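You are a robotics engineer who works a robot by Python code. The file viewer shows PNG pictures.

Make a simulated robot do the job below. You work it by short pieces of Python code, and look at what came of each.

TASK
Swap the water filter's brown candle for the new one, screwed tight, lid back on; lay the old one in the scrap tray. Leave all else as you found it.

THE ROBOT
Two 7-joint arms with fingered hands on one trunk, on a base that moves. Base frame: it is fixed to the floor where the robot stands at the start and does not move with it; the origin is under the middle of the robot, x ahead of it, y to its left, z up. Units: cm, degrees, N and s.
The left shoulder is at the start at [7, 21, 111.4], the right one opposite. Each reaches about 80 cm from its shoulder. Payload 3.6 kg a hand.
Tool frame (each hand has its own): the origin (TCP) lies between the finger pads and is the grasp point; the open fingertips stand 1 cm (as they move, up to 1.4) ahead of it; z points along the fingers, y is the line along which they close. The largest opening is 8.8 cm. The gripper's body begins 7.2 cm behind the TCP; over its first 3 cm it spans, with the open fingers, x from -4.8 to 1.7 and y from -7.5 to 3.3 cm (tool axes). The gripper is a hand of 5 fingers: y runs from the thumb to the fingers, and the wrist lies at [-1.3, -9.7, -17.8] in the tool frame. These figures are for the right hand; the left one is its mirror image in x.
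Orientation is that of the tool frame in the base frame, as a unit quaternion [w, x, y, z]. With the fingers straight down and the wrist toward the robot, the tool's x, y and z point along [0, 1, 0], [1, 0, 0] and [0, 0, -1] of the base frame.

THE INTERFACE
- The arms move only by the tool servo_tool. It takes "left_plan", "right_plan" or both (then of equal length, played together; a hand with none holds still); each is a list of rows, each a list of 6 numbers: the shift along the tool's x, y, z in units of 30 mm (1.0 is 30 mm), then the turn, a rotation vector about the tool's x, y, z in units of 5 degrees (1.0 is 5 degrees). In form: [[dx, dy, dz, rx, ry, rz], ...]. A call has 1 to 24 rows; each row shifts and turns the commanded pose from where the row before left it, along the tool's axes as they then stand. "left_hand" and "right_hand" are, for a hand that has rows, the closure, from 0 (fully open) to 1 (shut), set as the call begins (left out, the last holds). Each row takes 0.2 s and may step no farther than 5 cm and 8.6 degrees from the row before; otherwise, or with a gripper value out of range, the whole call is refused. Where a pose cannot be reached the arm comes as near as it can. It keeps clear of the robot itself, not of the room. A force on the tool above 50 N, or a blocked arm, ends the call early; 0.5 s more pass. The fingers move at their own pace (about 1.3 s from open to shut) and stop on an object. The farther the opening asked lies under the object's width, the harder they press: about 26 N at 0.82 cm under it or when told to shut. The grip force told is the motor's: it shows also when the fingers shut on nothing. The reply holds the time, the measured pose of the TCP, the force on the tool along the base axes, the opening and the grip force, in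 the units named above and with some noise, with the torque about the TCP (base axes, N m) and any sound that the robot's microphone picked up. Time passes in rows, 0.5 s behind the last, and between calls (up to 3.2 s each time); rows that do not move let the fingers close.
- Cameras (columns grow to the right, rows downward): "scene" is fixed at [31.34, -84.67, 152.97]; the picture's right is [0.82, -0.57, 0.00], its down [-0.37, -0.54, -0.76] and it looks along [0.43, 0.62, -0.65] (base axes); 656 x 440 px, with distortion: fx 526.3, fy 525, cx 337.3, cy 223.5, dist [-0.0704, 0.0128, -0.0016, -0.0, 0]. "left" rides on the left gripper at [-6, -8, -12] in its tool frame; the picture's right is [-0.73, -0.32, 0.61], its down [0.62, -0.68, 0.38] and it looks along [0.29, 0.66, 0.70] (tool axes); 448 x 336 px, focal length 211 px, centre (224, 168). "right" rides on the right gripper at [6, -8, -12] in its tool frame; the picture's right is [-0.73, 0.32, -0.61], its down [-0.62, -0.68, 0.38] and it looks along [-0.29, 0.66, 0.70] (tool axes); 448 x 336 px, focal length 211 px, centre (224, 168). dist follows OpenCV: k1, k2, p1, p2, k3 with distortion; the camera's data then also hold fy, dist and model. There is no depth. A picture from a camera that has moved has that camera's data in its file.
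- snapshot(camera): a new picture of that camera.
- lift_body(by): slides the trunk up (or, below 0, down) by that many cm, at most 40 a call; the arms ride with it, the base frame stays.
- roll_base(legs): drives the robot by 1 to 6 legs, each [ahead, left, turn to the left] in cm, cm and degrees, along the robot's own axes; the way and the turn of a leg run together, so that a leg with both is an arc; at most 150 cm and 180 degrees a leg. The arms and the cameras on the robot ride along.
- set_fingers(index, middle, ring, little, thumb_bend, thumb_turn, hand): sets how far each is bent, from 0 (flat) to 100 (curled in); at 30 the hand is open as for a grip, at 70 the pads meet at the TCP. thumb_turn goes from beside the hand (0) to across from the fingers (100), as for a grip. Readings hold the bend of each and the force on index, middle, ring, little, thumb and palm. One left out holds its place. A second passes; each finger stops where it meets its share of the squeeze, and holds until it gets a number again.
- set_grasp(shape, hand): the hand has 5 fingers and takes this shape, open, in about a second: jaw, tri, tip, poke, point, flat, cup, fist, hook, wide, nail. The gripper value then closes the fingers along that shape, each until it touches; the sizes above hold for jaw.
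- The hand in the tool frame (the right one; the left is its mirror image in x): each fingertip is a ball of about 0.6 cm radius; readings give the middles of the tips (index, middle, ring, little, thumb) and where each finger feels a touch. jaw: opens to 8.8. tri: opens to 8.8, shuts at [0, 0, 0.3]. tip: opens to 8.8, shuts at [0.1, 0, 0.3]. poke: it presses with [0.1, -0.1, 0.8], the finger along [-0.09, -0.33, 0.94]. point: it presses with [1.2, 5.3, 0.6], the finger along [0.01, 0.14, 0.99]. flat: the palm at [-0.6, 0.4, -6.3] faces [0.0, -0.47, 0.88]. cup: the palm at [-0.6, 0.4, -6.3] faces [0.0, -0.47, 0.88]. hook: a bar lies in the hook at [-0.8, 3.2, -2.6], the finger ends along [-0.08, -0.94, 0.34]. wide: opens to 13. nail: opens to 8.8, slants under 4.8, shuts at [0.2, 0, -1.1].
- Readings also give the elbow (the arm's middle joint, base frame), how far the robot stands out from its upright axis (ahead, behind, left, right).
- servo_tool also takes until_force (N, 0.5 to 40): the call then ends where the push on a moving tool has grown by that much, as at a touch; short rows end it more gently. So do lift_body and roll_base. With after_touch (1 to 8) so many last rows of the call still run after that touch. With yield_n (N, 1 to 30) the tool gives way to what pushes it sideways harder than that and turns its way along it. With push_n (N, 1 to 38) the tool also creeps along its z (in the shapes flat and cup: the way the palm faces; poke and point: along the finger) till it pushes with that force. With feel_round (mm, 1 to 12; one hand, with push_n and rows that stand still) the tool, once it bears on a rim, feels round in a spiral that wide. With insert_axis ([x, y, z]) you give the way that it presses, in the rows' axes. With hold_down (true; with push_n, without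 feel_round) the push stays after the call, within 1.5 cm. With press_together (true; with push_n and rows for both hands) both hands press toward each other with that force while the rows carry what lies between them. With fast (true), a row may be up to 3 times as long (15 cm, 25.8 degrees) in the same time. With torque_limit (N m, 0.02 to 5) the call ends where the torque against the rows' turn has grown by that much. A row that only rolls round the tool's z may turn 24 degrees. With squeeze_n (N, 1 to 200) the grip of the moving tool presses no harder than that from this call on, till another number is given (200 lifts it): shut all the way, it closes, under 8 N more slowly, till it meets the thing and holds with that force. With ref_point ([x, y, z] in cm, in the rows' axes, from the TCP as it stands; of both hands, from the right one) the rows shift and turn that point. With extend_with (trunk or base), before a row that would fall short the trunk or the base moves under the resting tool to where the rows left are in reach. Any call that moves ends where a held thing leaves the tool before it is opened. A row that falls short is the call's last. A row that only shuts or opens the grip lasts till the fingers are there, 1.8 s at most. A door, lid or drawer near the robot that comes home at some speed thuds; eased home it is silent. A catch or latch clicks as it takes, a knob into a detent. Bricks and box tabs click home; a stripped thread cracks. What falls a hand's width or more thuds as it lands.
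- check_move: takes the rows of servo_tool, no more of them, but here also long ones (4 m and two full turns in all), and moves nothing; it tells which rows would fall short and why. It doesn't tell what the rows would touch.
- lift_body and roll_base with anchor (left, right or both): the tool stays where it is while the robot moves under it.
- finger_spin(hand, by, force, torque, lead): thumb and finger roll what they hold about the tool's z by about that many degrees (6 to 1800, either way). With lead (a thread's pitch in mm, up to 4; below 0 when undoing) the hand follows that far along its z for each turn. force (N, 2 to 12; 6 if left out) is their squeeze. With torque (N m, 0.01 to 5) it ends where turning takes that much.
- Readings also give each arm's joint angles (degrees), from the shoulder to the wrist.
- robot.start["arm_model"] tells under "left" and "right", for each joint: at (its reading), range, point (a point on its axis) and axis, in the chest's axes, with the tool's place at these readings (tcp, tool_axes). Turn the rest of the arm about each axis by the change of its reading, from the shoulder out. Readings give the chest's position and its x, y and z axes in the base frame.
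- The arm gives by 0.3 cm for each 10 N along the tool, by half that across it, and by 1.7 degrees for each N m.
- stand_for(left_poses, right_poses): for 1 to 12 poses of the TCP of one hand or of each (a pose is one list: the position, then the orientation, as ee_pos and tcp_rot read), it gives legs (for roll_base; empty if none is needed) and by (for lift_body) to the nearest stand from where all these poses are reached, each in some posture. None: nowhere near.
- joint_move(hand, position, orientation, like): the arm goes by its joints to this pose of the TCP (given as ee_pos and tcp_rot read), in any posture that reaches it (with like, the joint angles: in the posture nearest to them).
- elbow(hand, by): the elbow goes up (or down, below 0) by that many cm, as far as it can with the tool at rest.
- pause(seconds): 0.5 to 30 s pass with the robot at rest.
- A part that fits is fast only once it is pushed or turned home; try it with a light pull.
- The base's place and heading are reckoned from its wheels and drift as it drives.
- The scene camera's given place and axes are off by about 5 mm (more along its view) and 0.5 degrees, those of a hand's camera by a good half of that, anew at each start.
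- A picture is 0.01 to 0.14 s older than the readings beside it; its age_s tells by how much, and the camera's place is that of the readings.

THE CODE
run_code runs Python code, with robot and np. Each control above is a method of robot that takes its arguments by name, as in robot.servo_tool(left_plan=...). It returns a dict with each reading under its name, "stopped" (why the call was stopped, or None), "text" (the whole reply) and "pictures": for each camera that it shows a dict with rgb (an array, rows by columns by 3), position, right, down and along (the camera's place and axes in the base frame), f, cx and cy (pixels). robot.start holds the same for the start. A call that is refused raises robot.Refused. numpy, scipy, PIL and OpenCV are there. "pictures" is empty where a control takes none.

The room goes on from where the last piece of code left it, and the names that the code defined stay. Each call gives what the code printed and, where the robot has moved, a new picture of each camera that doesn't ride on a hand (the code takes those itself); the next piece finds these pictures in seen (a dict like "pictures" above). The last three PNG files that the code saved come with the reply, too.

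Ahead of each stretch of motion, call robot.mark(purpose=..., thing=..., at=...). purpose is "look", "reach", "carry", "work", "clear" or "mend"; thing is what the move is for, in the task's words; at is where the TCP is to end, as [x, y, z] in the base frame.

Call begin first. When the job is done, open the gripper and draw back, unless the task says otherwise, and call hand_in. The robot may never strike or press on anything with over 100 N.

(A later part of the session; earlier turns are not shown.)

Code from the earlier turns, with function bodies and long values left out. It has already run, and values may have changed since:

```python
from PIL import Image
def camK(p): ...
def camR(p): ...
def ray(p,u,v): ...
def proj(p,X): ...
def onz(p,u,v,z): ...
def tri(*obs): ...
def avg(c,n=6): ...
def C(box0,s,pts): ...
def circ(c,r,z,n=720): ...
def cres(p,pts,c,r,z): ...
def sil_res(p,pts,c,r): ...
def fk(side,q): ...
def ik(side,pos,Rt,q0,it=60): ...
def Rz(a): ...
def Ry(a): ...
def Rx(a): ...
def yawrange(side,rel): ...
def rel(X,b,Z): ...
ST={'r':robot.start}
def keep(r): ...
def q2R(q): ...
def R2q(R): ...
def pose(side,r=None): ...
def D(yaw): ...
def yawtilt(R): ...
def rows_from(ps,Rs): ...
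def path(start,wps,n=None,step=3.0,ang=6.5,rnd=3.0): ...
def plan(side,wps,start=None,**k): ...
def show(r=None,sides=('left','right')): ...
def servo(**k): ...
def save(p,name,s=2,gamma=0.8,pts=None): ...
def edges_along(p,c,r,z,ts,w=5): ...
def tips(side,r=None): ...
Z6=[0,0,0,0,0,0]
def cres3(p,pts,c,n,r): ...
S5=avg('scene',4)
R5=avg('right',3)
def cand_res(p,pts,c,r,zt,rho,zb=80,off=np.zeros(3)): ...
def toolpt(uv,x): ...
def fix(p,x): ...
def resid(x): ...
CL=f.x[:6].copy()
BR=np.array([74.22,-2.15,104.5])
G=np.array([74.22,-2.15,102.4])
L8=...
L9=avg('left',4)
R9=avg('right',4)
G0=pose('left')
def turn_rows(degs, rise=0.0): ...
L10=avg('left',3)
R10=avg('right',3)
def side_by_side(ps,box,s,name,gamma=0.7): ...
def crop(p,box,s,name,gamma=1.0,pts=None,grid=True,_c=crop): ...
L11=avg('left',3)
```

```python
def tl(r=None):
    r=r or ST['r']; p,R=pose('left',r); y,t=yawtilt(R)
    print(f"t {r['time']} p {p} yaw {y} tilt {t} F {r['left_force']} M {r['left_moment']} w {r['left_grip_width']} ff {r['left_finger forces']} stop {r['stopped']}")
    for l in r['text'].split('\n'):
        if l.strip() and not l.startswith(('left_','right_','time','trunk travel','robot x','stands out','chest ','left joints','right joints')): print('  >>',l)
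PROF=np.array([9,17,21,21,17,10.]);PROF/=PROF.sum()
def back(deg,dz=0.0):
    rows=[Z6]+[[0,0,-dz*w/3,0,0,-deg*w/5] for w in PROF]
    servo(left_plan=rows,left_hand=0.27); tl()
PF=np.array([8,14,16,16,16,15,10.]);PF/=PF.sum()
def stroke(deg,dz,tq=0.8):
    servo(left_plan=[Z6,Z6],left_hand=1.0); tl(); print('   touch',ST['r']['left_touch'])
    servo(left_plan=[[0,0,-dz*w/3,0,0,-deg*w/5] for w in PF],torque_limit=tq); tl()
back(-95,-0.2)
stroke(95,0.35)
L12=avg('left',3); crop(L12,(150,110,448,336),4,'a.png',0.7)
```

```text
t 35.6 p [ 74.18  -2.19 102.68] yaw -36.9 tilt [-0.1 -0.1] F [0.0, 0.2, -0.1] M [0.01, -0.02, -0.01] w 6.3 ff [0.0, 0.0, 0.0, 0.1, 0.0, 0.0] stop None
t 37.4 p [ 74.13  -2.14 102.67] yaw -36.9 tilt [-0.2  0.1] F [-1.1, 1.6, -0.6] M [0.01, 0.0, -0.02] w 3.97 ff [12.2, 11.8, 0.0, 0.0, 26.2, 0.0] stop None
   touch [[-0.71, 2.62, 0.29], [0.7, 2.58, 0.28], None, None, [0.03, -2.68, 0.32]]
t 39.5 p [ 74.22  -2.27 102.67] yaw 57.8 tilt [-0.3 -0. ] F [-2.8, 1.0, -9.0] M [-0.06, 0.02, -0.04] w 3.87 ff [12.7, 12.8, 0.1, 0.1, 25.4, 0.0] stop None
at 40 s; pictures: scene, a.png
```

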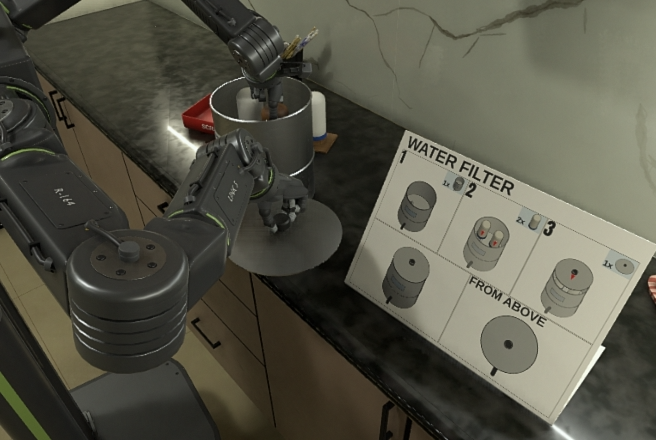

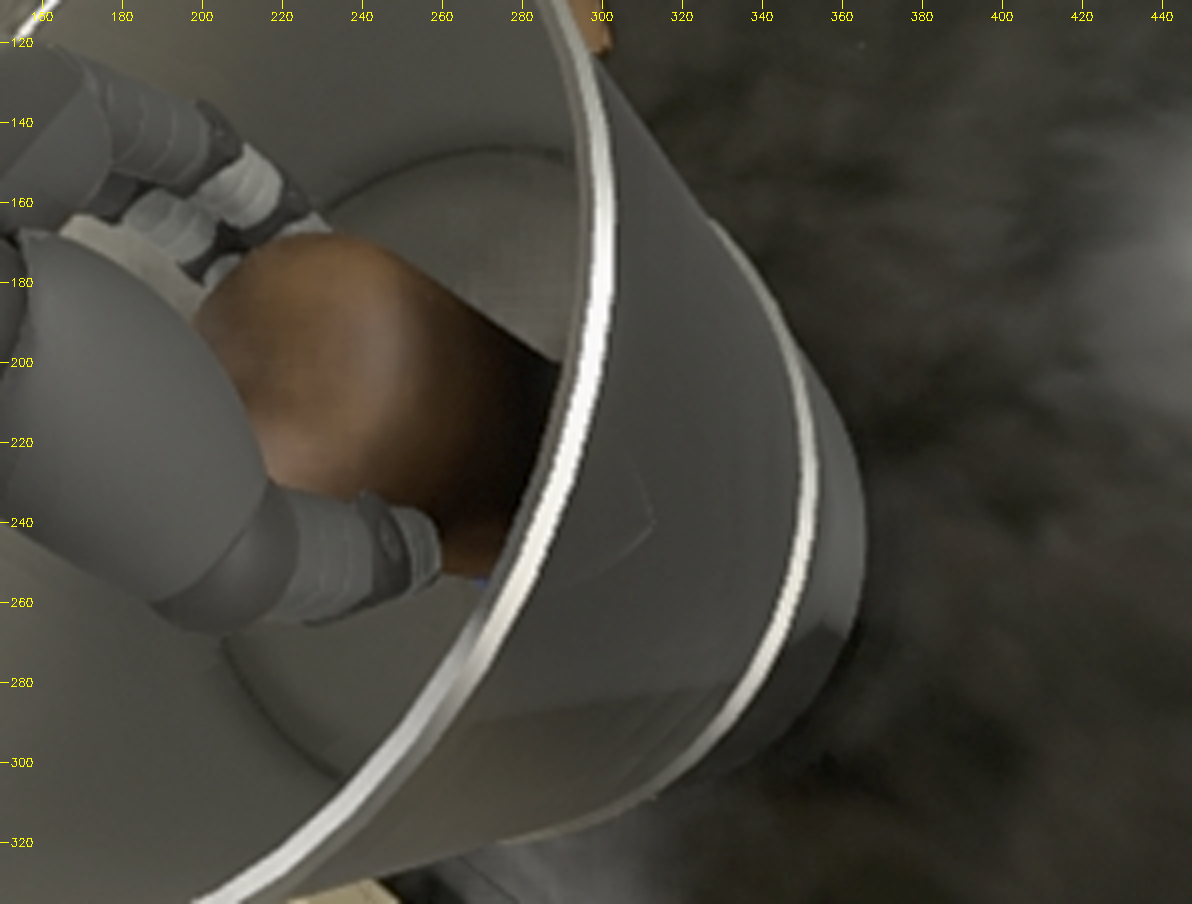

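```python
total=188
for i in range(2):
    back(-95,-0.27)
    if ST['r']['stopped']: break
    stroke(95,0.35); total+=95
    if ST['r']['stopped'] or ST['r']['left_force'][2]>-4.5: break
print(total)
L13=avg('left',3); crop(L13,(150,110,448,336),4,'a.png',0.7)
```

```text
t 43.6 p [ 74.17  -2.3  102.65] yaw -36.9 tilt [-0.1 -0.1] F [-0.5, 0.5, 0.4] M [0.02, 0.02, 0.03] w 6.42 ff [0.1, 0.0, 0.0, 0.0, 0.0, 0.1] stop None
t 45.7 p [ 74.1   -2.35 102.61] yaw -36.9 tilt [-0.3  0. ] F [0.0, 1.7, 0.4] M [0.05, 0.07, 0.03] w 3.97 ff [9.0, 10.8, 0.0, 0.1, 20.0, 0.1] stop None
   touch [[-0.65, 2.59, 0.31], [0.62, 2.59, 0.4], None, None, [-0.07, -2.58, 0.27]]
t 47.8 p [ 74.51  -2.3  102.69] yaw 58.0 tilt [-0.2  0.2] F [1.2, -0.8, -7.9] M [-0.02, -0.01, -0.02] w 3.91 ff [12.9, 14.0, 0.1, 0.0, 25.1, 0.1] stop None
t 51.5 p [ 74.2   -2.33 102.58] yaw -37.0 tilt [0.1 0.1] F [0.7, 0.1, -0.1] M [0.02, -0.01, 0.02] w 6.6 ff [0.1, 0.1, 0.0, 0.1, 0.0, 0.0] stop None
t 53.2 p [ 74.08  -2.26 102.66] yaw -37.0 tilt [0.1 0.2] F [-1.3, -1.1, 0.3] M [0.02, 0.09, -0.03] w 4.11 ff [12.7, 12.4, 0.1, 0.1, 25.9, 0.0] stop None
   touch [[-0.69, 2.6, 0.24], [0.85, 2.73, 0.3], None, None, [0.01, -2.6, 0.28]]
t 55.2 p [ 74.35  -2.28 102.77] yaw 58.3 tilt [-0.3 -0. ] F [4.4, -2.6, -7.8] M [0.02, -0.04, -0.06] w 3.86 ff [12.1, 13.0, 0.1, 0.0, 26.1, 0.1] stop None
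378
at 55 s; pictures: scene, a.png
```

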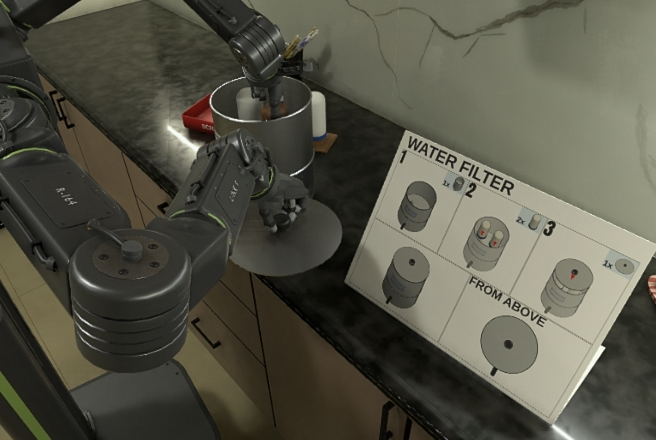

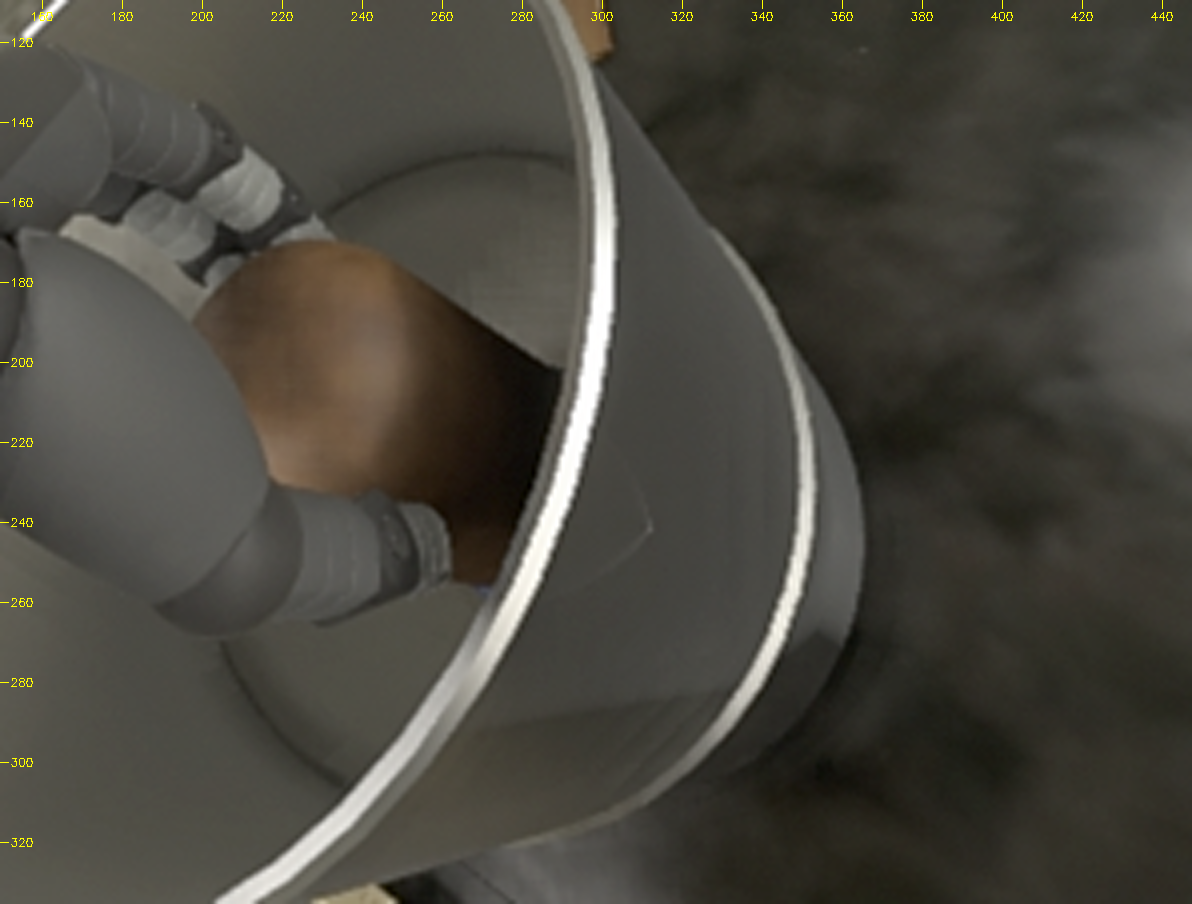

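```python
back(-95,-0.25)
L14=avg('left',4); r14=ST['r']
def overlay_cand(p,c,zt,zc,r=2.68):
    return proj(fix(p,CL),np.vstack([circ(c,r,zc,40),circ(c,r,zt-1.5,40)]))
crop(L8,(200,150,330,280),6,'/tmp/u.png',0.6,pts=overlay_cand(L8,BR[:2],104.53,94.32)); crop(L14,(200,150,330,280),6,'/tmp/v.png',0.6,pts=overlay_cand(L14,BR[:2],104.53,94.32))
Image.fromarray(np.hstack([np.array(Image.open('/tmp/u.png')),np.array(Image.open('/tmp/v.png'))])).save('a.png')
stroke(95,0.35); total+=95; print(total)
```

```text
t 58.5 p [ 74.26  -2.18 102.82] yaw -36.9 tilt [-0.3  0. ] F [0.6, 0.9, -0.1] M [0.04, 0.01, 0.01] w 6.42 ff [0.0, 0.0, 0.0, 0.0, 0.1, 0.0] stop None
t 60.4 p [ 74.22  -2.17 102.8 ] yaw -36.9 tilt [-0.4 -0.1] F [-1.7, -0.3, -0.7] M [0.04, 0.03, 0.02] w 4.0 ff [11.7, 12.3, 0.1, 0.0, 25.2, 0.0] stop None
   touch [[-0.72, 2.56, 0.31], [0.62, 2.59, 0.35], None, None, [0.03, -2.6, 0.39]]
t 62.4 p [ 74.33  -2.25 102.96] yaw 58.1 tilt [-0.1 -0.1] F [0.4, -1.2, -6.9] M [-0.08, 0.03, -0.03] w 3.87 ff [11.6, 12.4, 0.0, 0.0, 24.7, 0.0] stop None
473
at 62 s; pictures: scene, u.png, v.png, a.png
```

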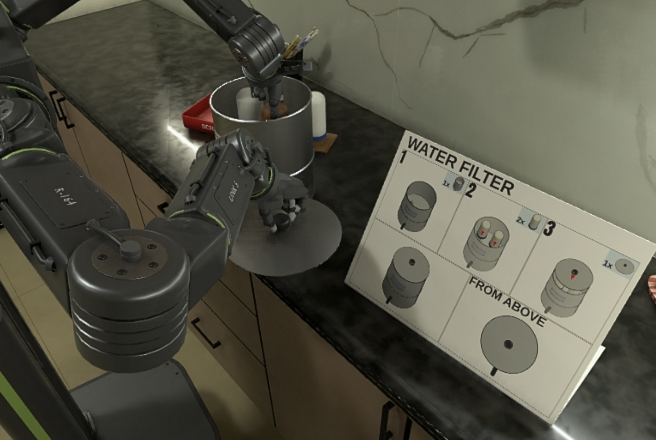

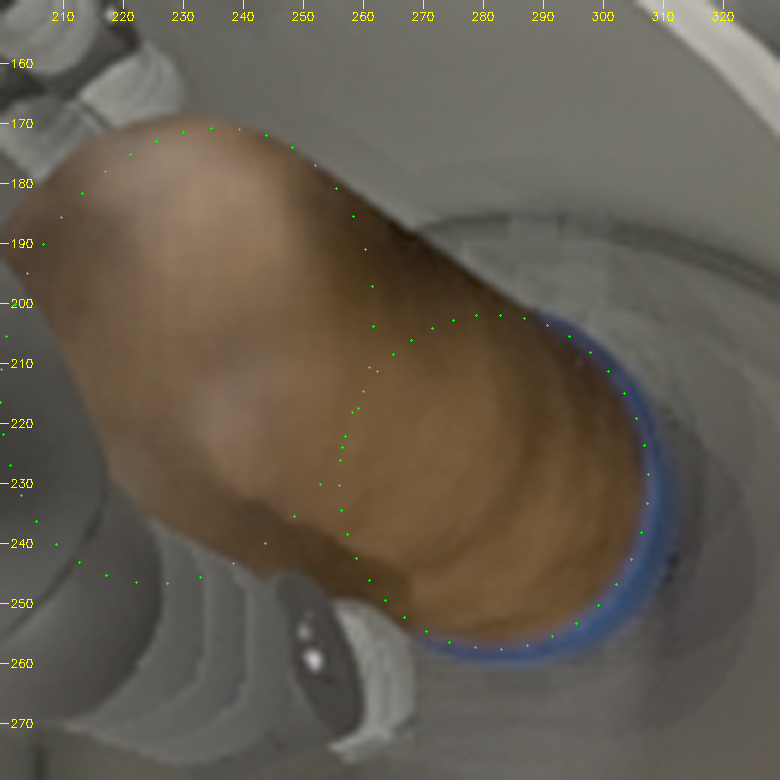

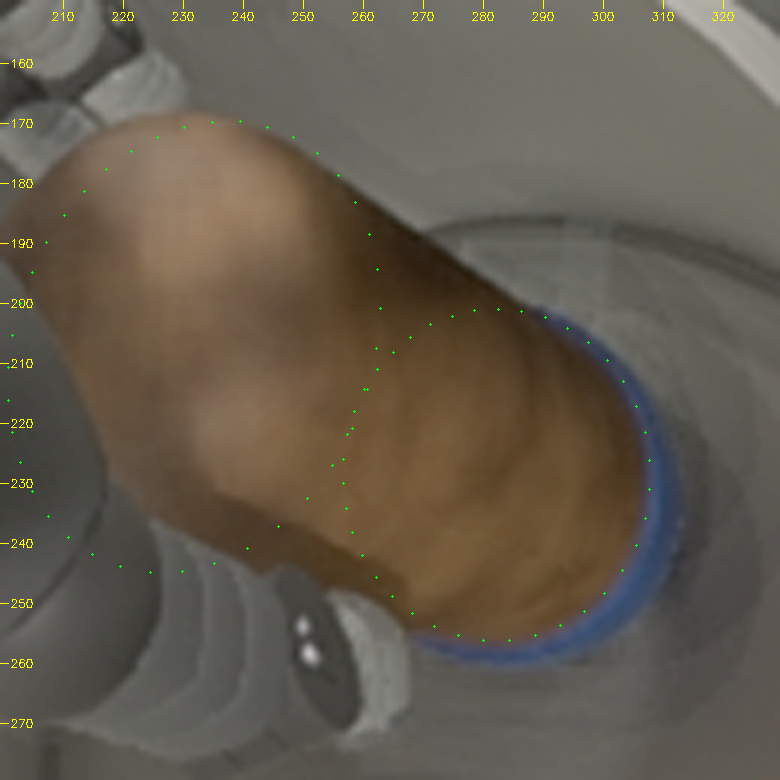

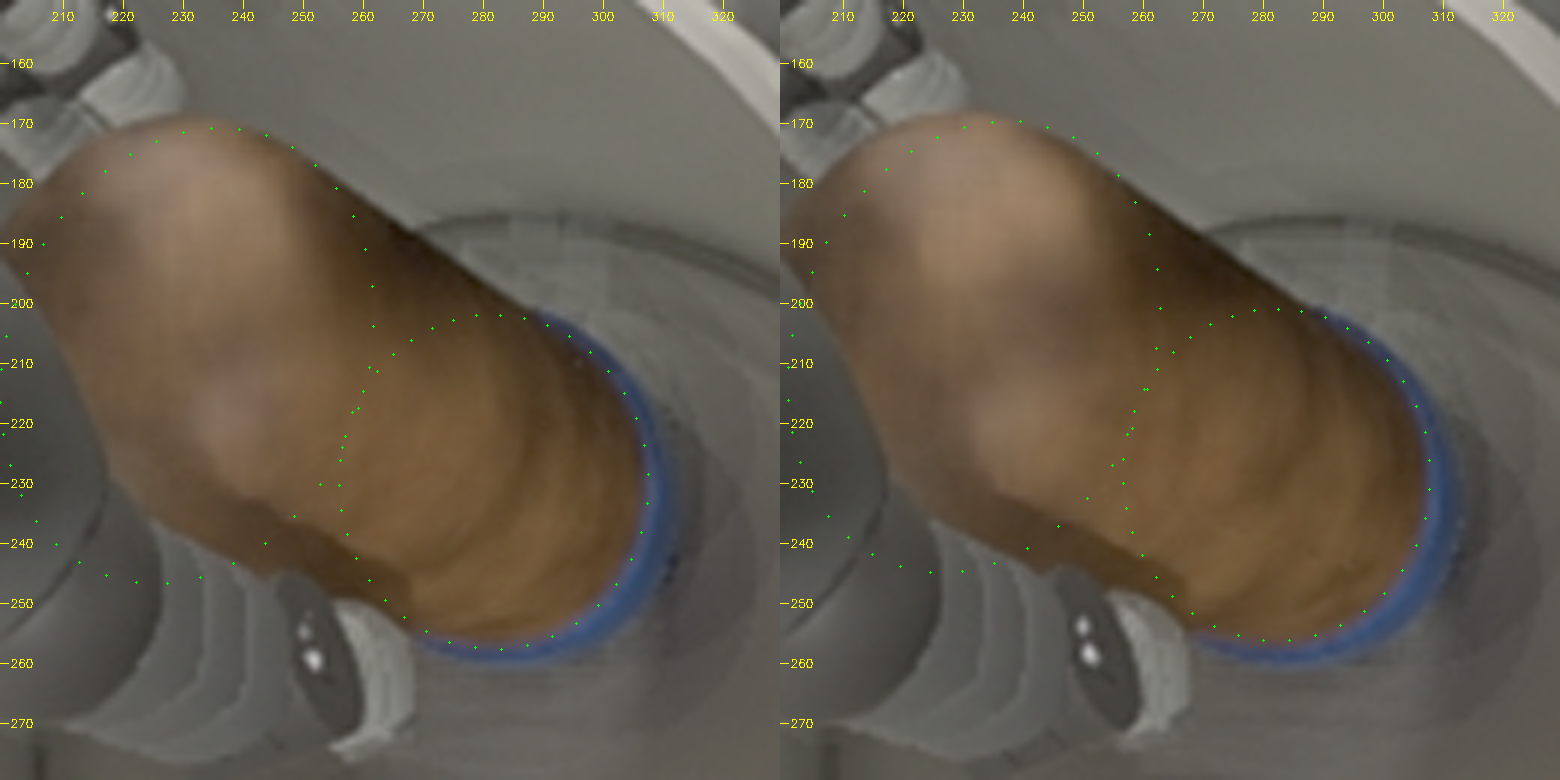

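```python
back(-95,-0.35)
stroke(95,0.55); total+=95; print(total)
L15=avg('left',3); crop(L15,(150,110,448,336),4,'a.png',0.7)
```

```text
t 66.1 p [ 74.35  -2.36 102.9 ] yaw -36.8 tilt [ 0.1 -0.2] F [0.3, 0.0, -0.2] M [0.01, -0.02, -0.02] w 6.52 ff [0.0, 0.0, 0.0, 0.0, 0.0, 0.1] stop None
t 67.8 p [ 74.35  -2.28 102.79] yaw -36.8 tilt [ 0.1 -0.1] F [-0.3, -0.7, -0.7] M [0.04, 0.05, 0.02] w 4.28 ff [11.1, 11.0, 0.1, 0.0, 22.1, 0.0] stop None
   touch [[-0.65, 2.55, 0.29], [0.76, 2.51, 0.33], None, None, [0.07, -2.76, 0.2]]
t 69.8 p [ 74.38  -2.23 102.98] yaw 58.2 tilt [-0.3 -0. ] F [3.7, 0.7, -9.4] M [-0.02, 0.01, -0.04] w 3.87 ff [13.1, 12.8, 0.1, 0.0, 23.9, 0.0] stop None
568
at 70 s; pictures: scene, a.png
```

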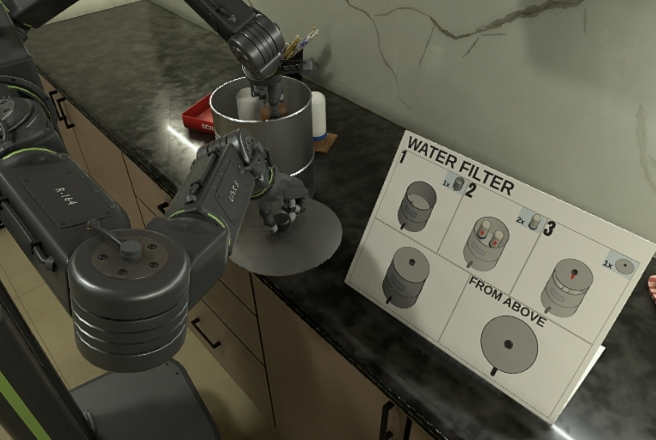

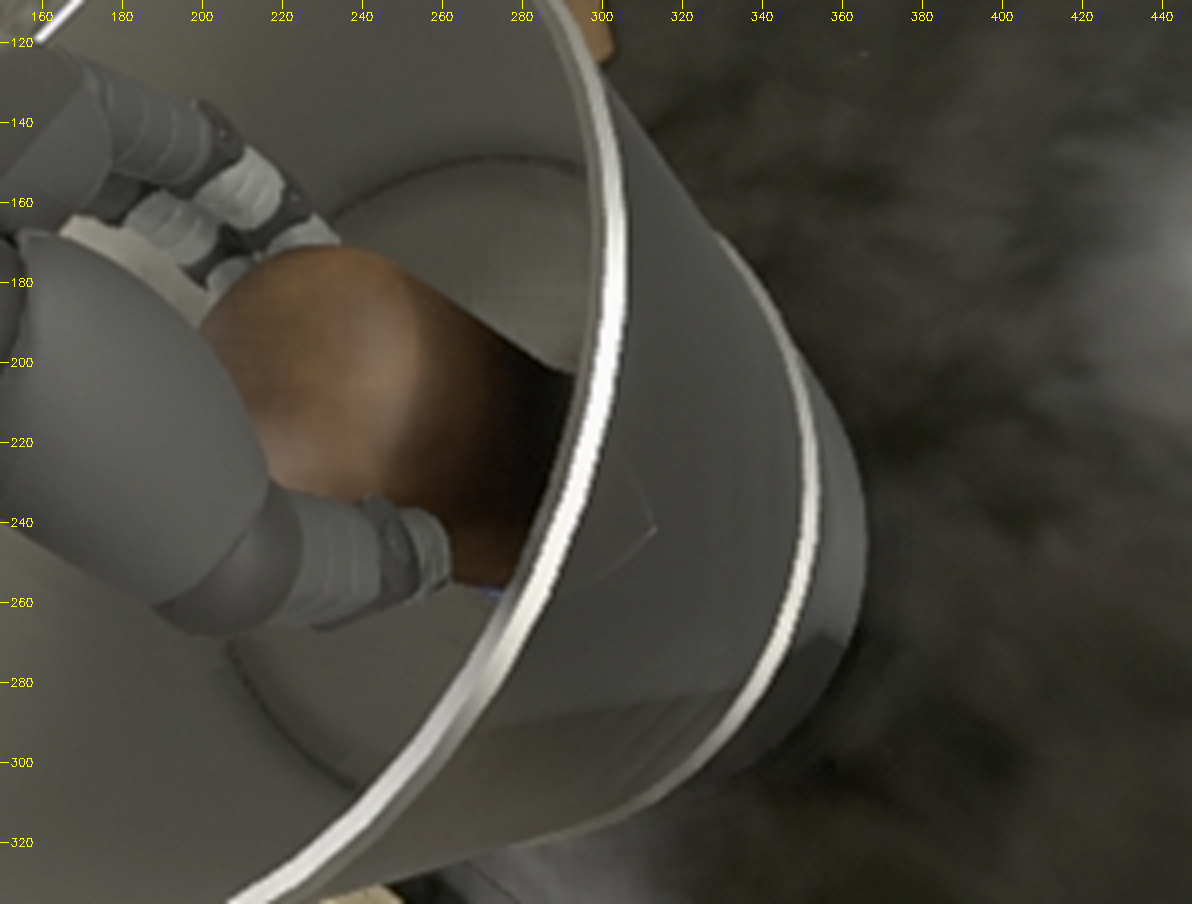

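```python
for i in range(3):
    back(-95,-0.55 if i==0 else -0.42)
    if ST['r']['stopped']: break
    stroke(95,0.45); total+=95
    if ST['r']['stopped'] or ST['r']['left_force'][2]>-4.8: break
print(total)
L16=avg('left',3); crop(L16,(150,110,448,336),4,'a.png',0.7)
```

```text
t 74.0 p [ 74.38  -2.36 102.79] yaw -37.0 tilt [-0.3  0. ] F [-0.1, -0.7, 0.0] M [-0.02, 0.0, 0.02] w 6.55 ff [0.0, 0.0, 0.0, 0.1, 0.0, 0.0] stop None
t 75.7 p [ 74.36  -2.35 102.78] yaw -37.0 tilt [-0.3  0.1] F [-0.7, 0.8, -1.1] M [0.02, 0.05, 0.03] w 4.1 ff [11.4, 12.3, 0.1, 0.1, 24.5, 0.1] stop None
   touch [[-0.62, 2.51, 0.2], [0.65, 2.52, 0.35], None, None, [-0.01, -2.67, 0.31]]
t 77.7 p [ 74.31  -2.23 102.86] yaw 58.1 tilt [-0.3  0.1] F [-0.8, 0.3, -12.2] M [-0.02, 0.01, -0.03] w 3.78 ff [12.8, 12.6, 0.1, 0.1, 25.3, 0.0] stop None
t 81.4 p [ 74.19  -2.3  102.79] yaw -37.0 tilt [-0.2  0.1] F [-0.1, 1.1, -1.4] M [-0.03, 0.0, -0.02] w 6.51 ff [0.0, 0.0, 0.0, 0.1, 0.0, 0.1] stop None
t 83.2 p [ 74.18  -2.27 102.76] yaw -36.9 tilt [-0.3  0. ] F [-0.6, 0.9, 0.7] M [0.03, -0.03, 0.07] w 3.92 ff [12.0, 12.9, 0.0, 0.1, 25.9, 0.1] stop None
   touch [[-0.72, 2.54, 0.28], [0.55, 2.67, 0.25], None, None, [0.07, -2.71, 0.25]]
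t 85.2 p [ 74.29  -2.27 103.12] yaw 58.1 tilt [-0.1  0. ] F [1.2, 1.5, -10.6] M [0.0, -0.01, -0.05] w 3.8 ff [14.9, 13.7, 0.0, 0.1, 25.2, 0.1] stop None
t 89.4 p [ 74.32  -2.3  103.01] yaw -37.0 tilt [-0.2 -0.1] F [0.0, -0.1, 0.0] M [0.02, 0.0, 0.02] w 6.59 ff [0.0, 0.0, 0.0, 0.0, 0.0, 0.1] stop None
t 91.1 p [ 74.27  -2.25 102.96] yaw -37.0 tilt [-0.3  0. ] F [-0.5, -0.3, 0.0] M [-0.01, 0.01, 0.0] w 4.41 ff [10.7, 11.9, 0.1, 0.0, 23.2, 0.1] stop None
   touch [[-0.72, 2.4, 0.31], [0.74, 2.56, 0.31], None, None, [-0.01, -2.68, 0.24]]
t 93.2 p [ 74.38  -2.26 103.  ] yaw 58.2 tilt [-0.2  0.1] F [-0.3, 0.1, -7.7] M [0.0, 0.0, -0.02] w 3.81 ff [11.8, 13.4, 0.1, 0.0, 24.9, 0.0] stop None
853
at 93 s; pictures: scene, a.png
```

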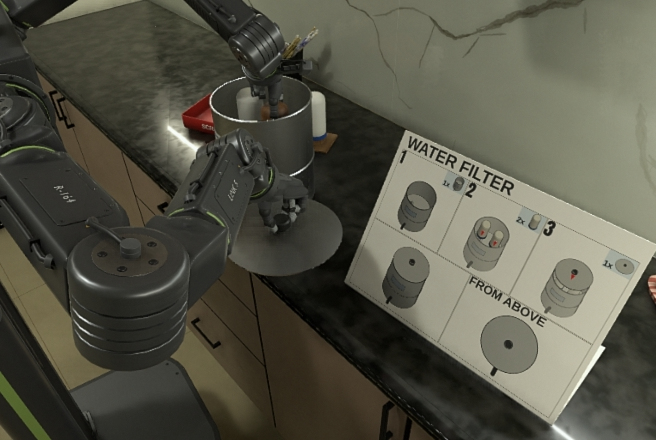

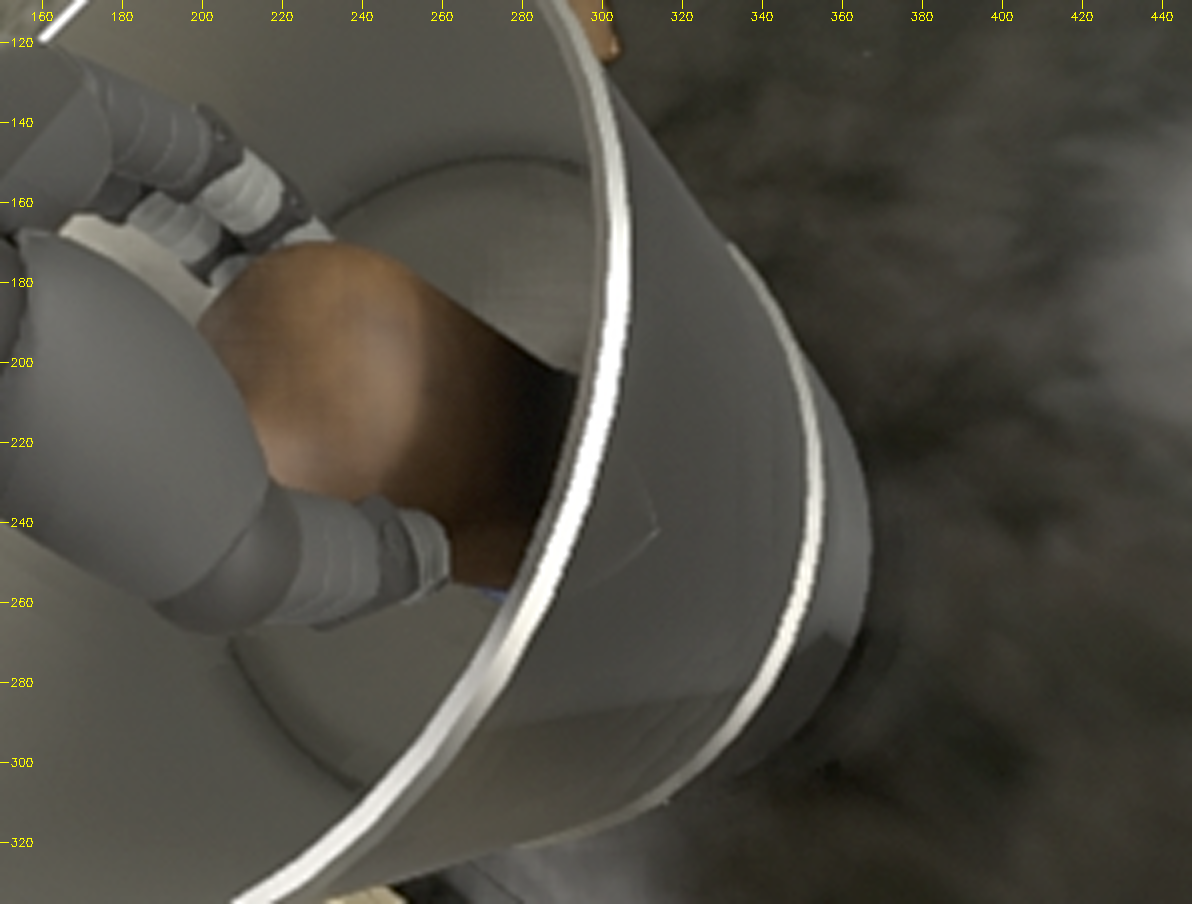

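```python
S16=avg('scene',8); R16=avg('right',3)
def sbs(items,name):
    ims=[]
    for p,box,s,g,pts in items:
        crop(p,box,s,name,g,pts); ims.append(np.array(Image.open(name)))
    Image.fromarray(np.hstack(ims)).save(name)
sbs([(S5,(245,85,300,125),13,0.6,None),(S16,(245,85,300,125),13,0.6,None)],'a.png')
sbs([(L11,(190,150,300,270),6,0.6,None),(L16,(190,150,300,270),6,0.6,None)],'b.png')
sbs([(R5,(0,60,320,336),2,0.7,None),(R16,(0,60,320,336),2,0.7,None)],'c.png')
show()
```

```text
t 93.2 stopped: None base [23.11, 1.11, -0.4] chest [23.27, 0.71, 120.92]
  left [ 74.38  -2.26 103.  ] (np.float64(58.2), array([-0.2,  0.1])) F [-0.3, 0.1, -7.7] M [0.0, 0.0, -0.02] w 3.81 gf 26.1 ff [11.8, 13.4, 0.1, 0.0, 24.9, 0.0] q [122.4, -12.5, -130.6, 80.8, 107.5, -81.3, 135.6] elb [55.92, 13.3, 135.09]
  right [ 62.   -24.83  96.96] (np.float64(20.0), array([0.2, 0. ])) F [0.5, 0.3, -2.4] M [0.0, -0.02, -0.01] w 2.16 gf 21.6 ff [11.1, 10.0, 0.1, 0.0, 18.6, 0.0] q [99.2, 87.3, -114.2, 140.9, 52.4, -51.2, 45.5] elb [33.6, -50.67, 120.19]
  >> left joints allow a turn about the tool's z of: [100.0, -10.0]
at 93 s; pictures: a.png, b.png, c.png
```

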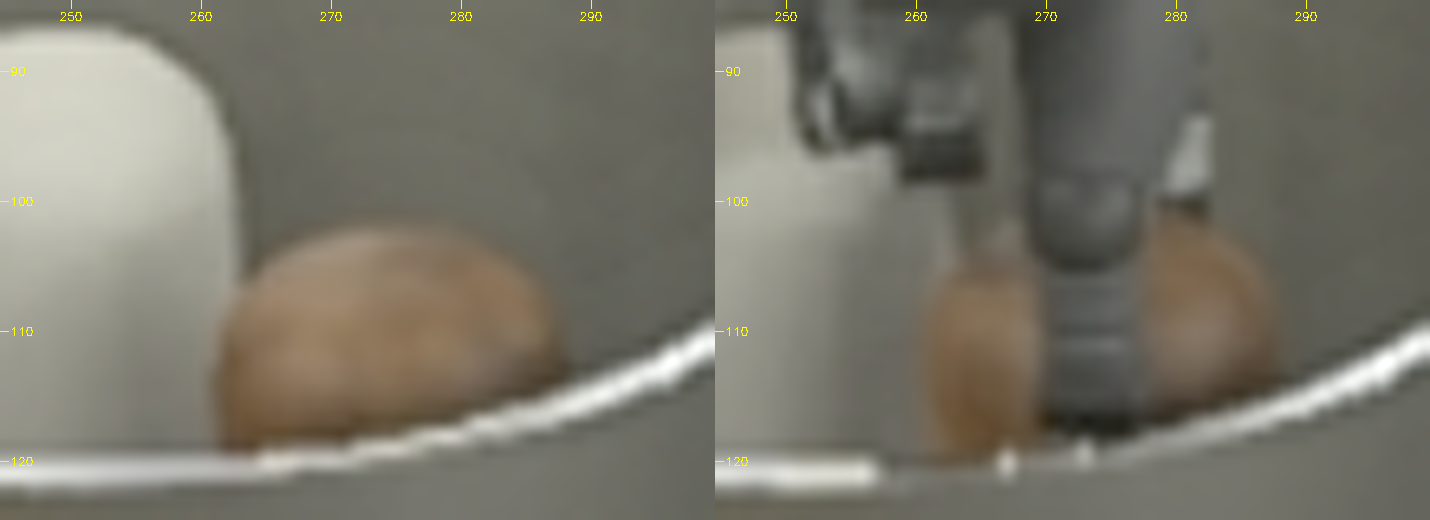

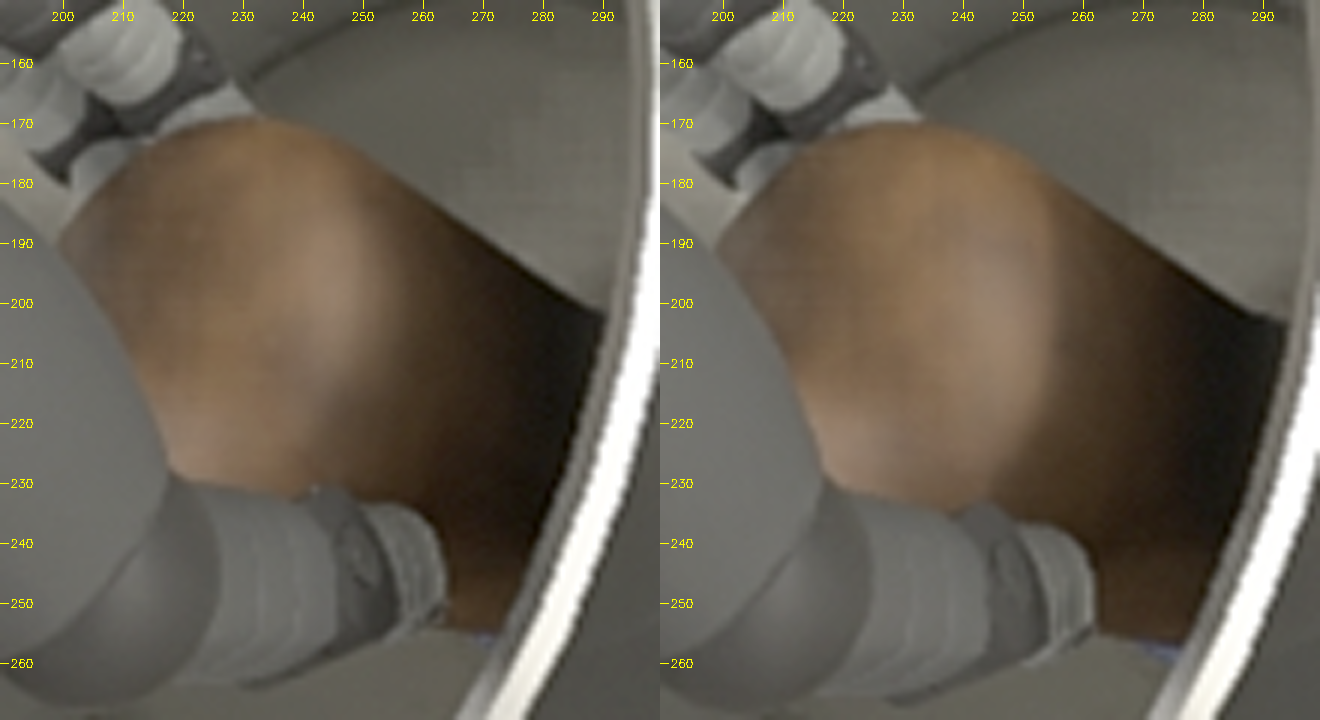

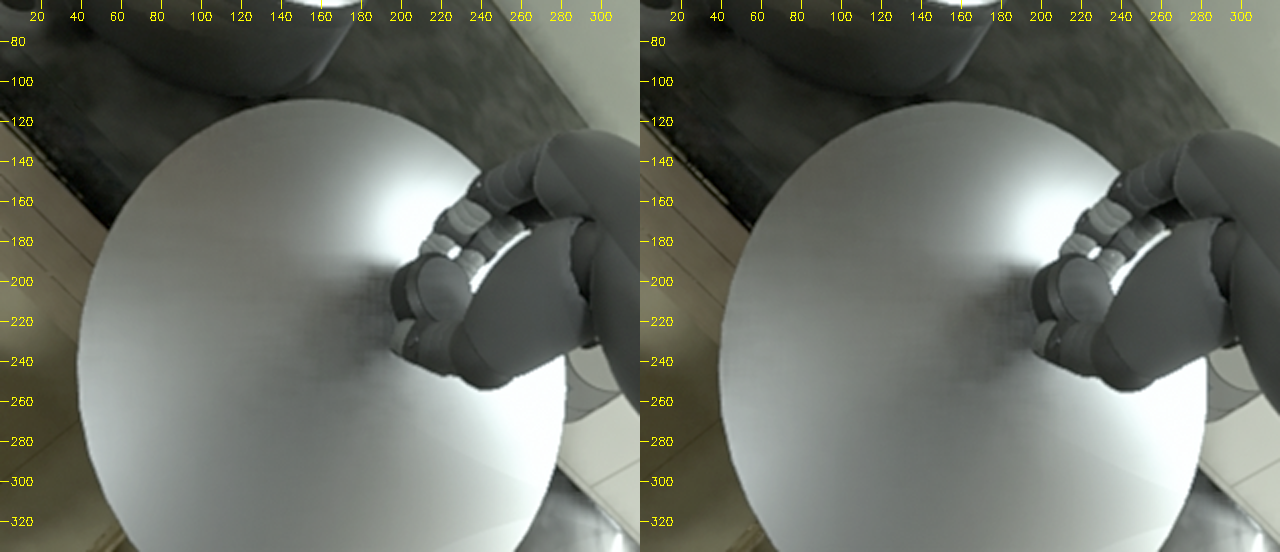

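```python
def back_rows(deg,dz,hop_at='end'):
    w=np.array([10,20,23,23,23,23,22,20,13,5.]); w/=w.sum()
    h=np.array([0,0.1,0.5,1.3,2.1,2.5,2.5,2.0,0.9,0.0]) if hop_at=='end' else np.array([1.0,2.1,2.5,2.5,2.0,1.2,0.5,0.1,0,0])
    dh=np.diff(np.r_[0,h])+dz*w
    return [Z6]+[[0,0,float(-d/3),0,0,float(-deg*x/5)] for d,x in zip(dh,w)]
rows=back_rows(-182,-0.42)
print(robot.check_move(left_plan=rows)['text'])
print([round(r[5]*5,1) for r in rows])
```

```text
every row is in reach
left fingertips at the last pose, as now bent (base frame): [[72.1, -4.2, 102.5], [73.2, -5.0, 102.5], [76.3, -3.0, 108.4], [77.1, -3.6, 108.8], [76.0, 0.3, 102.6]]
[0, 10.0, 20.0, 23.0, 23.0, 23.0, 23.0, 22.0, 20.0, 13.0, 5.0]
at 93 s; pictures: scene
```

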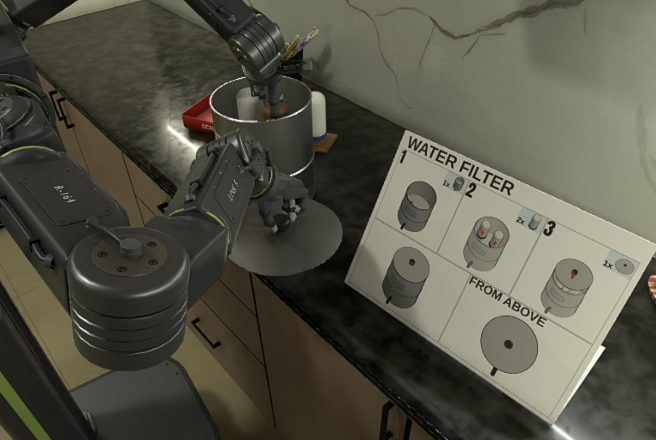

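```python
PL=np.array([8,14,17,18,18,18,18,18,18,16,12,7.]);PL/=PL.sum()
def stroke2(deg,dz,tq=0.8):
    servo(left_plan=[Z6],left_hand=1.0); tl(); print('   touch',ST['r']['left_touch'])
    servo(left_plan=[[0,0,float(-dz*w/3),0,0,float(-deg*w/5)] for w in PL],torque_limit=tq); tl()
try:
    servo(left_plan=rows,left_hand=0.29); show(sides=['left'])
    L17=avg('left',3); crop(L17,(150,110,448,336),4,'a.png',0.7)
except robot.Refused as e: print(e)
```

```text
row 4 steps farther than a row can; nothing moved
at 93 s; pictures: scene
```

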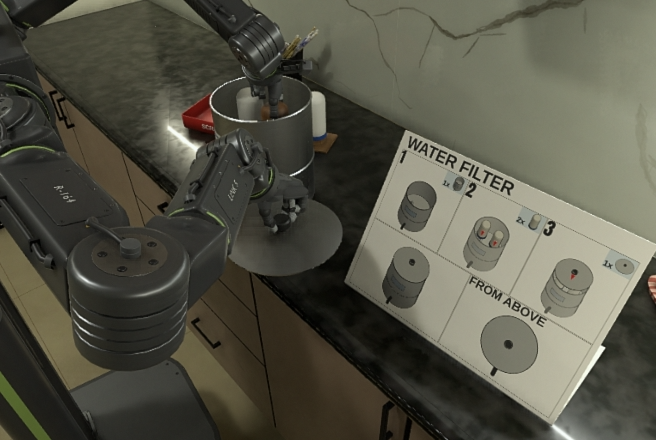

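```python
def back_rows(deg,dz):
    s=np.sign(deg); mid=np.array([20,23,23,23,23,23,20.]); mid*=(abs(deg)-27)/mid.sum()
    a=np.r_[5,8.5,mid,8.5,5]*s; dh=np.r_[1.2,1.3,np.zeros(7),-1.5+dz/2,-1.0+dz/2]
    return [Z6]+[[0,0,float(-d/3),0,0,float(-x/5)] for d,x in zip(dh,a)]
servo(left_plan=back_rows(-182,-0.42),left_hand=0.29); show(sides=['left'])
L17=avg('left',3); crop(L17,(150,110,448,336),4,'a.png',0.7)
```

```text
t 97.9 stopped: None base [23.11, 1.1, -0.4] chest [23.24, 0.89, 120.93]
  left [ 74.3   -2.29 103.04] (np.float64(-124.1), array([-0.2,  0.1])) F [0.3, -0.1, 0.4] M [0.01, 0.0, 0.0] w 6.35 gf 0.1 ff [0.0, 0.0, 0.0, 0.1, 0.0, 0.0] q [92.8, 13.7, -95.0, 65.7, 130.3, -77.1, -77.1] elb [60.34, 26.36, 122.03]
  >> left joints allow a turn about the tool's z of: [10.0, -70.0]
at 98 s; pictures: scene, a.png
```

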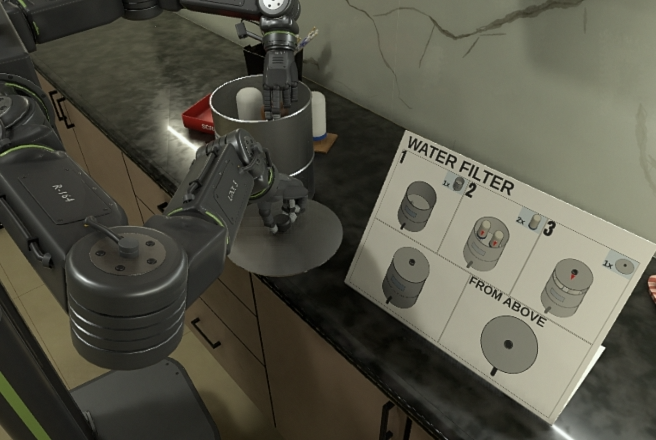

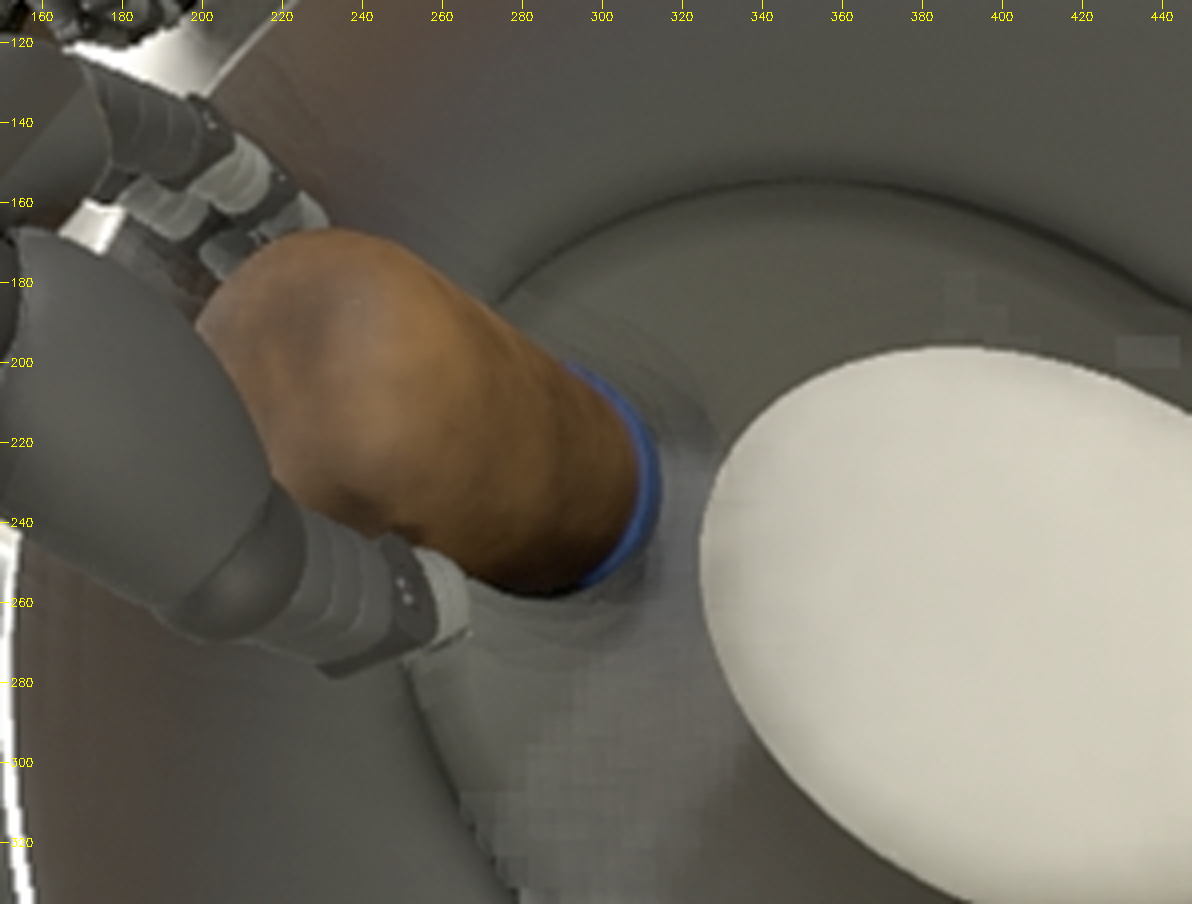

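```python
ck=robot.check_move(left_plan=[[0,0,float(-0.5*w/3),0,0,float(-182*w/5)] for w in PL])['text']; print(ck)
if ck.startswith('every row'):
    stroke2(182,0.5); total+=182; print(total); show(sides=['left'])
    L18=avg('left',3); crop(L18,(150,110,448,336),4,'a.png',0.7)
```

```text
every row is in reach
left fingertips at the last pose, as now bent (base frame): [[76.8, 0.5, 103.0], [75.6, 1.3, 103.0], [72.1, -1.7, 108.1], [71.2, -1.2, 108.6], [72.2, -5.5, 103.2]]
t 99.5 p [ 74.29  -2.16 103.15] yaw -124.1 tilt [-0.2  0.3] F [0.3, 1.7, -0.1] M [0.03, -0.03, -0.02] w 3.99 ff [12.1, 12.9, 0.0, 0.0, 26.2, 0.0] stop None
   touch [[-0.72, 2.74, 0.36], [0.71, 2.62, 0.26], None, None, [-0.02, -2.6, 0.31]]
t 102.6 p [ 74.2   -2.18 103.19] yaw 58.0 tilt [ 0.2 -0.1] F [-5.9, -1.8, -6.1] M [-0.06, 0.05, -0.04] w 3.74 ff [12.1, 13.4, 0.0, 0.0, 26.8, 0.0] stop None
1035
t 102.6 stopped: None base [23.11, 1.1, -0.4] chest [23.13, 0.72, 121.02]
  left [ 74.2   -2.18 103.19] (np.float64(58.0), array([ 0.2, -0.1])) F [-5.9, -1.8, -6.1] M [-0.06, 0.05, -0.04] w 3.74 gf 25.9 ff [12.1, 13.4, 0.0, 0.0, 26.8, 0.0] q [123.3, -12.8, -131.5, 81.4, 108.2, -80.1, 135.7] elb [55.47, 13.15, 135.4]
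  >> left joints allow a turn about the tool's z of: [100.0, -10.0]
at 103 s; pictures: scene, a.png
```

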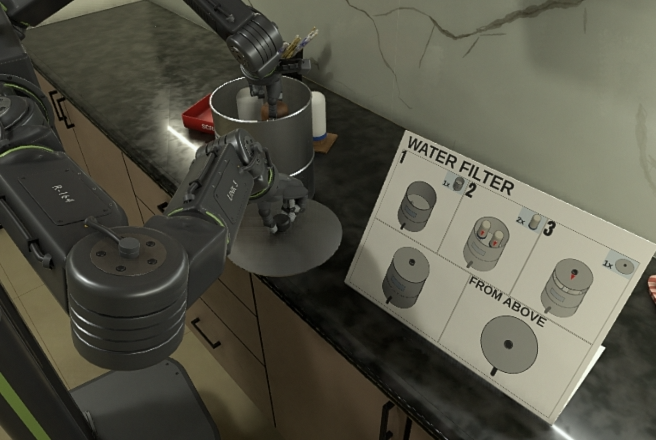

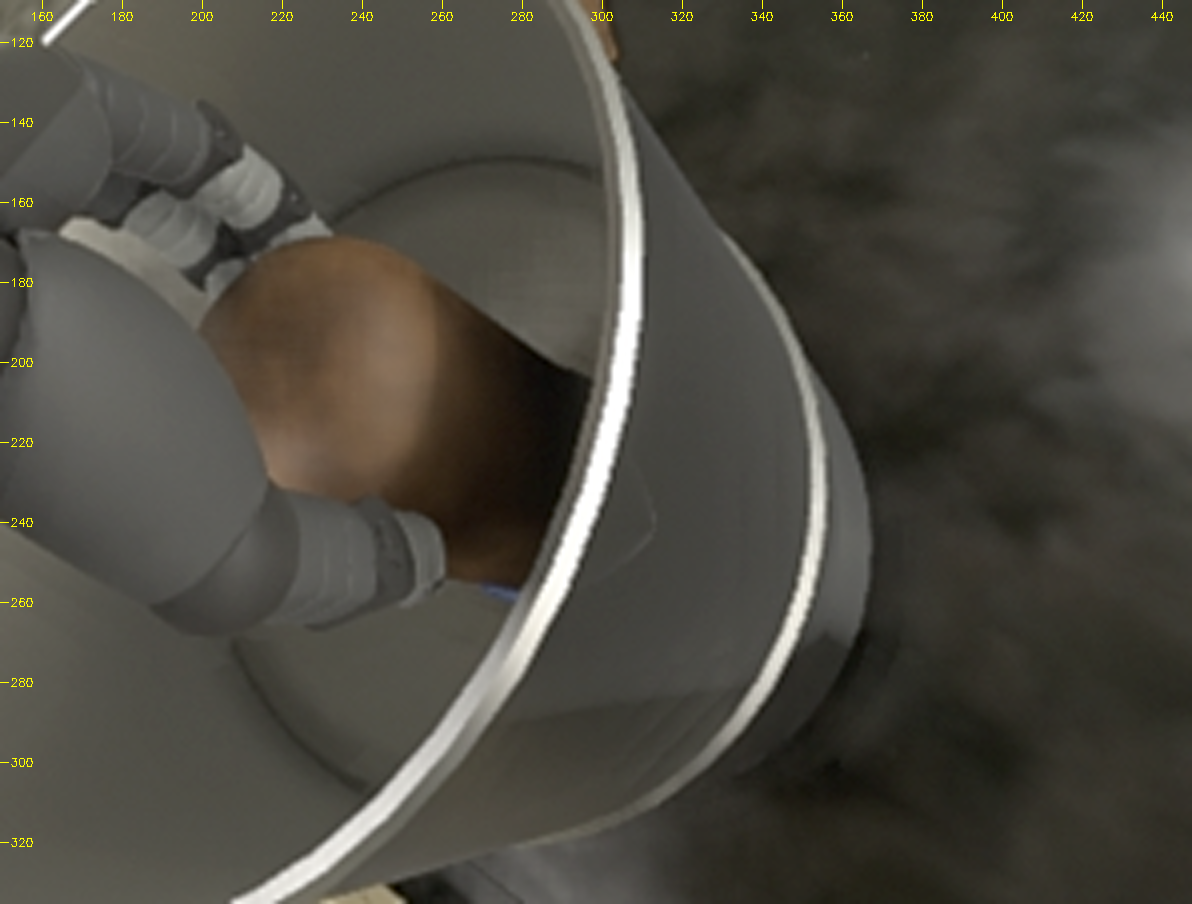

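```python
def back2(deg,dz,dxy=(0,0)):
    rows=back_rows(deg,dz); p,R=pose('left'); d=R.T@np.r_[dxy,0]/3
    rows[1][0]+=float(d[0]); rows[1][1]+=float(d[1])
    servo(left_plan=rows,left_hand=0.29); tl()
back2(-182,-0.45,(-0.08,0.02))
if not ST['r']['stopped']:
    stroke2(182,0.55); total+=182; print(total)
L19=avg('left',3); crop(L19,(150,110,448,336),4,'a.png',0.7)
```

```text
t 107.3 p [ 74.16  -2.24 103.01] yaw -124.0 tilt [-0.4  0.1] F [0.3, 0.4, -0.1] M [-0.03, 0.01, -0.01] w 6.47 ff [0.0, 0.7, 0.0, 0.1, 0.0, 0.1] stop None
t 108.7 p [ 74.16  -2.26 102.98] yaw -123.9 tilt [-0.4  0.1] F [-1.2, -0.4, 0.1] M [-0.02, -0.04, -0.07] w 4.4 ff [10.4, 11.2, 0.1, 0.0, 20.7, 0.0] stop None
   touch [[-0.75, 2.39, 0.3], [0.67, 2.52, 0.27], None, None, [0.01, -2.77, 0.27]]
t 111.8 p [ 74.33  -2.22 103.15] yaw 58.1 tilt [-0.1  0.1] F [2.8, -0.3, -9.7] M [-0.06, 0.01, -0.03] w 3.75 ff [13.1, 13.5, 0.0, 0.0, 24.6, 0.0] stop None
1217
at 112 s; pictures: scene, a.png
```

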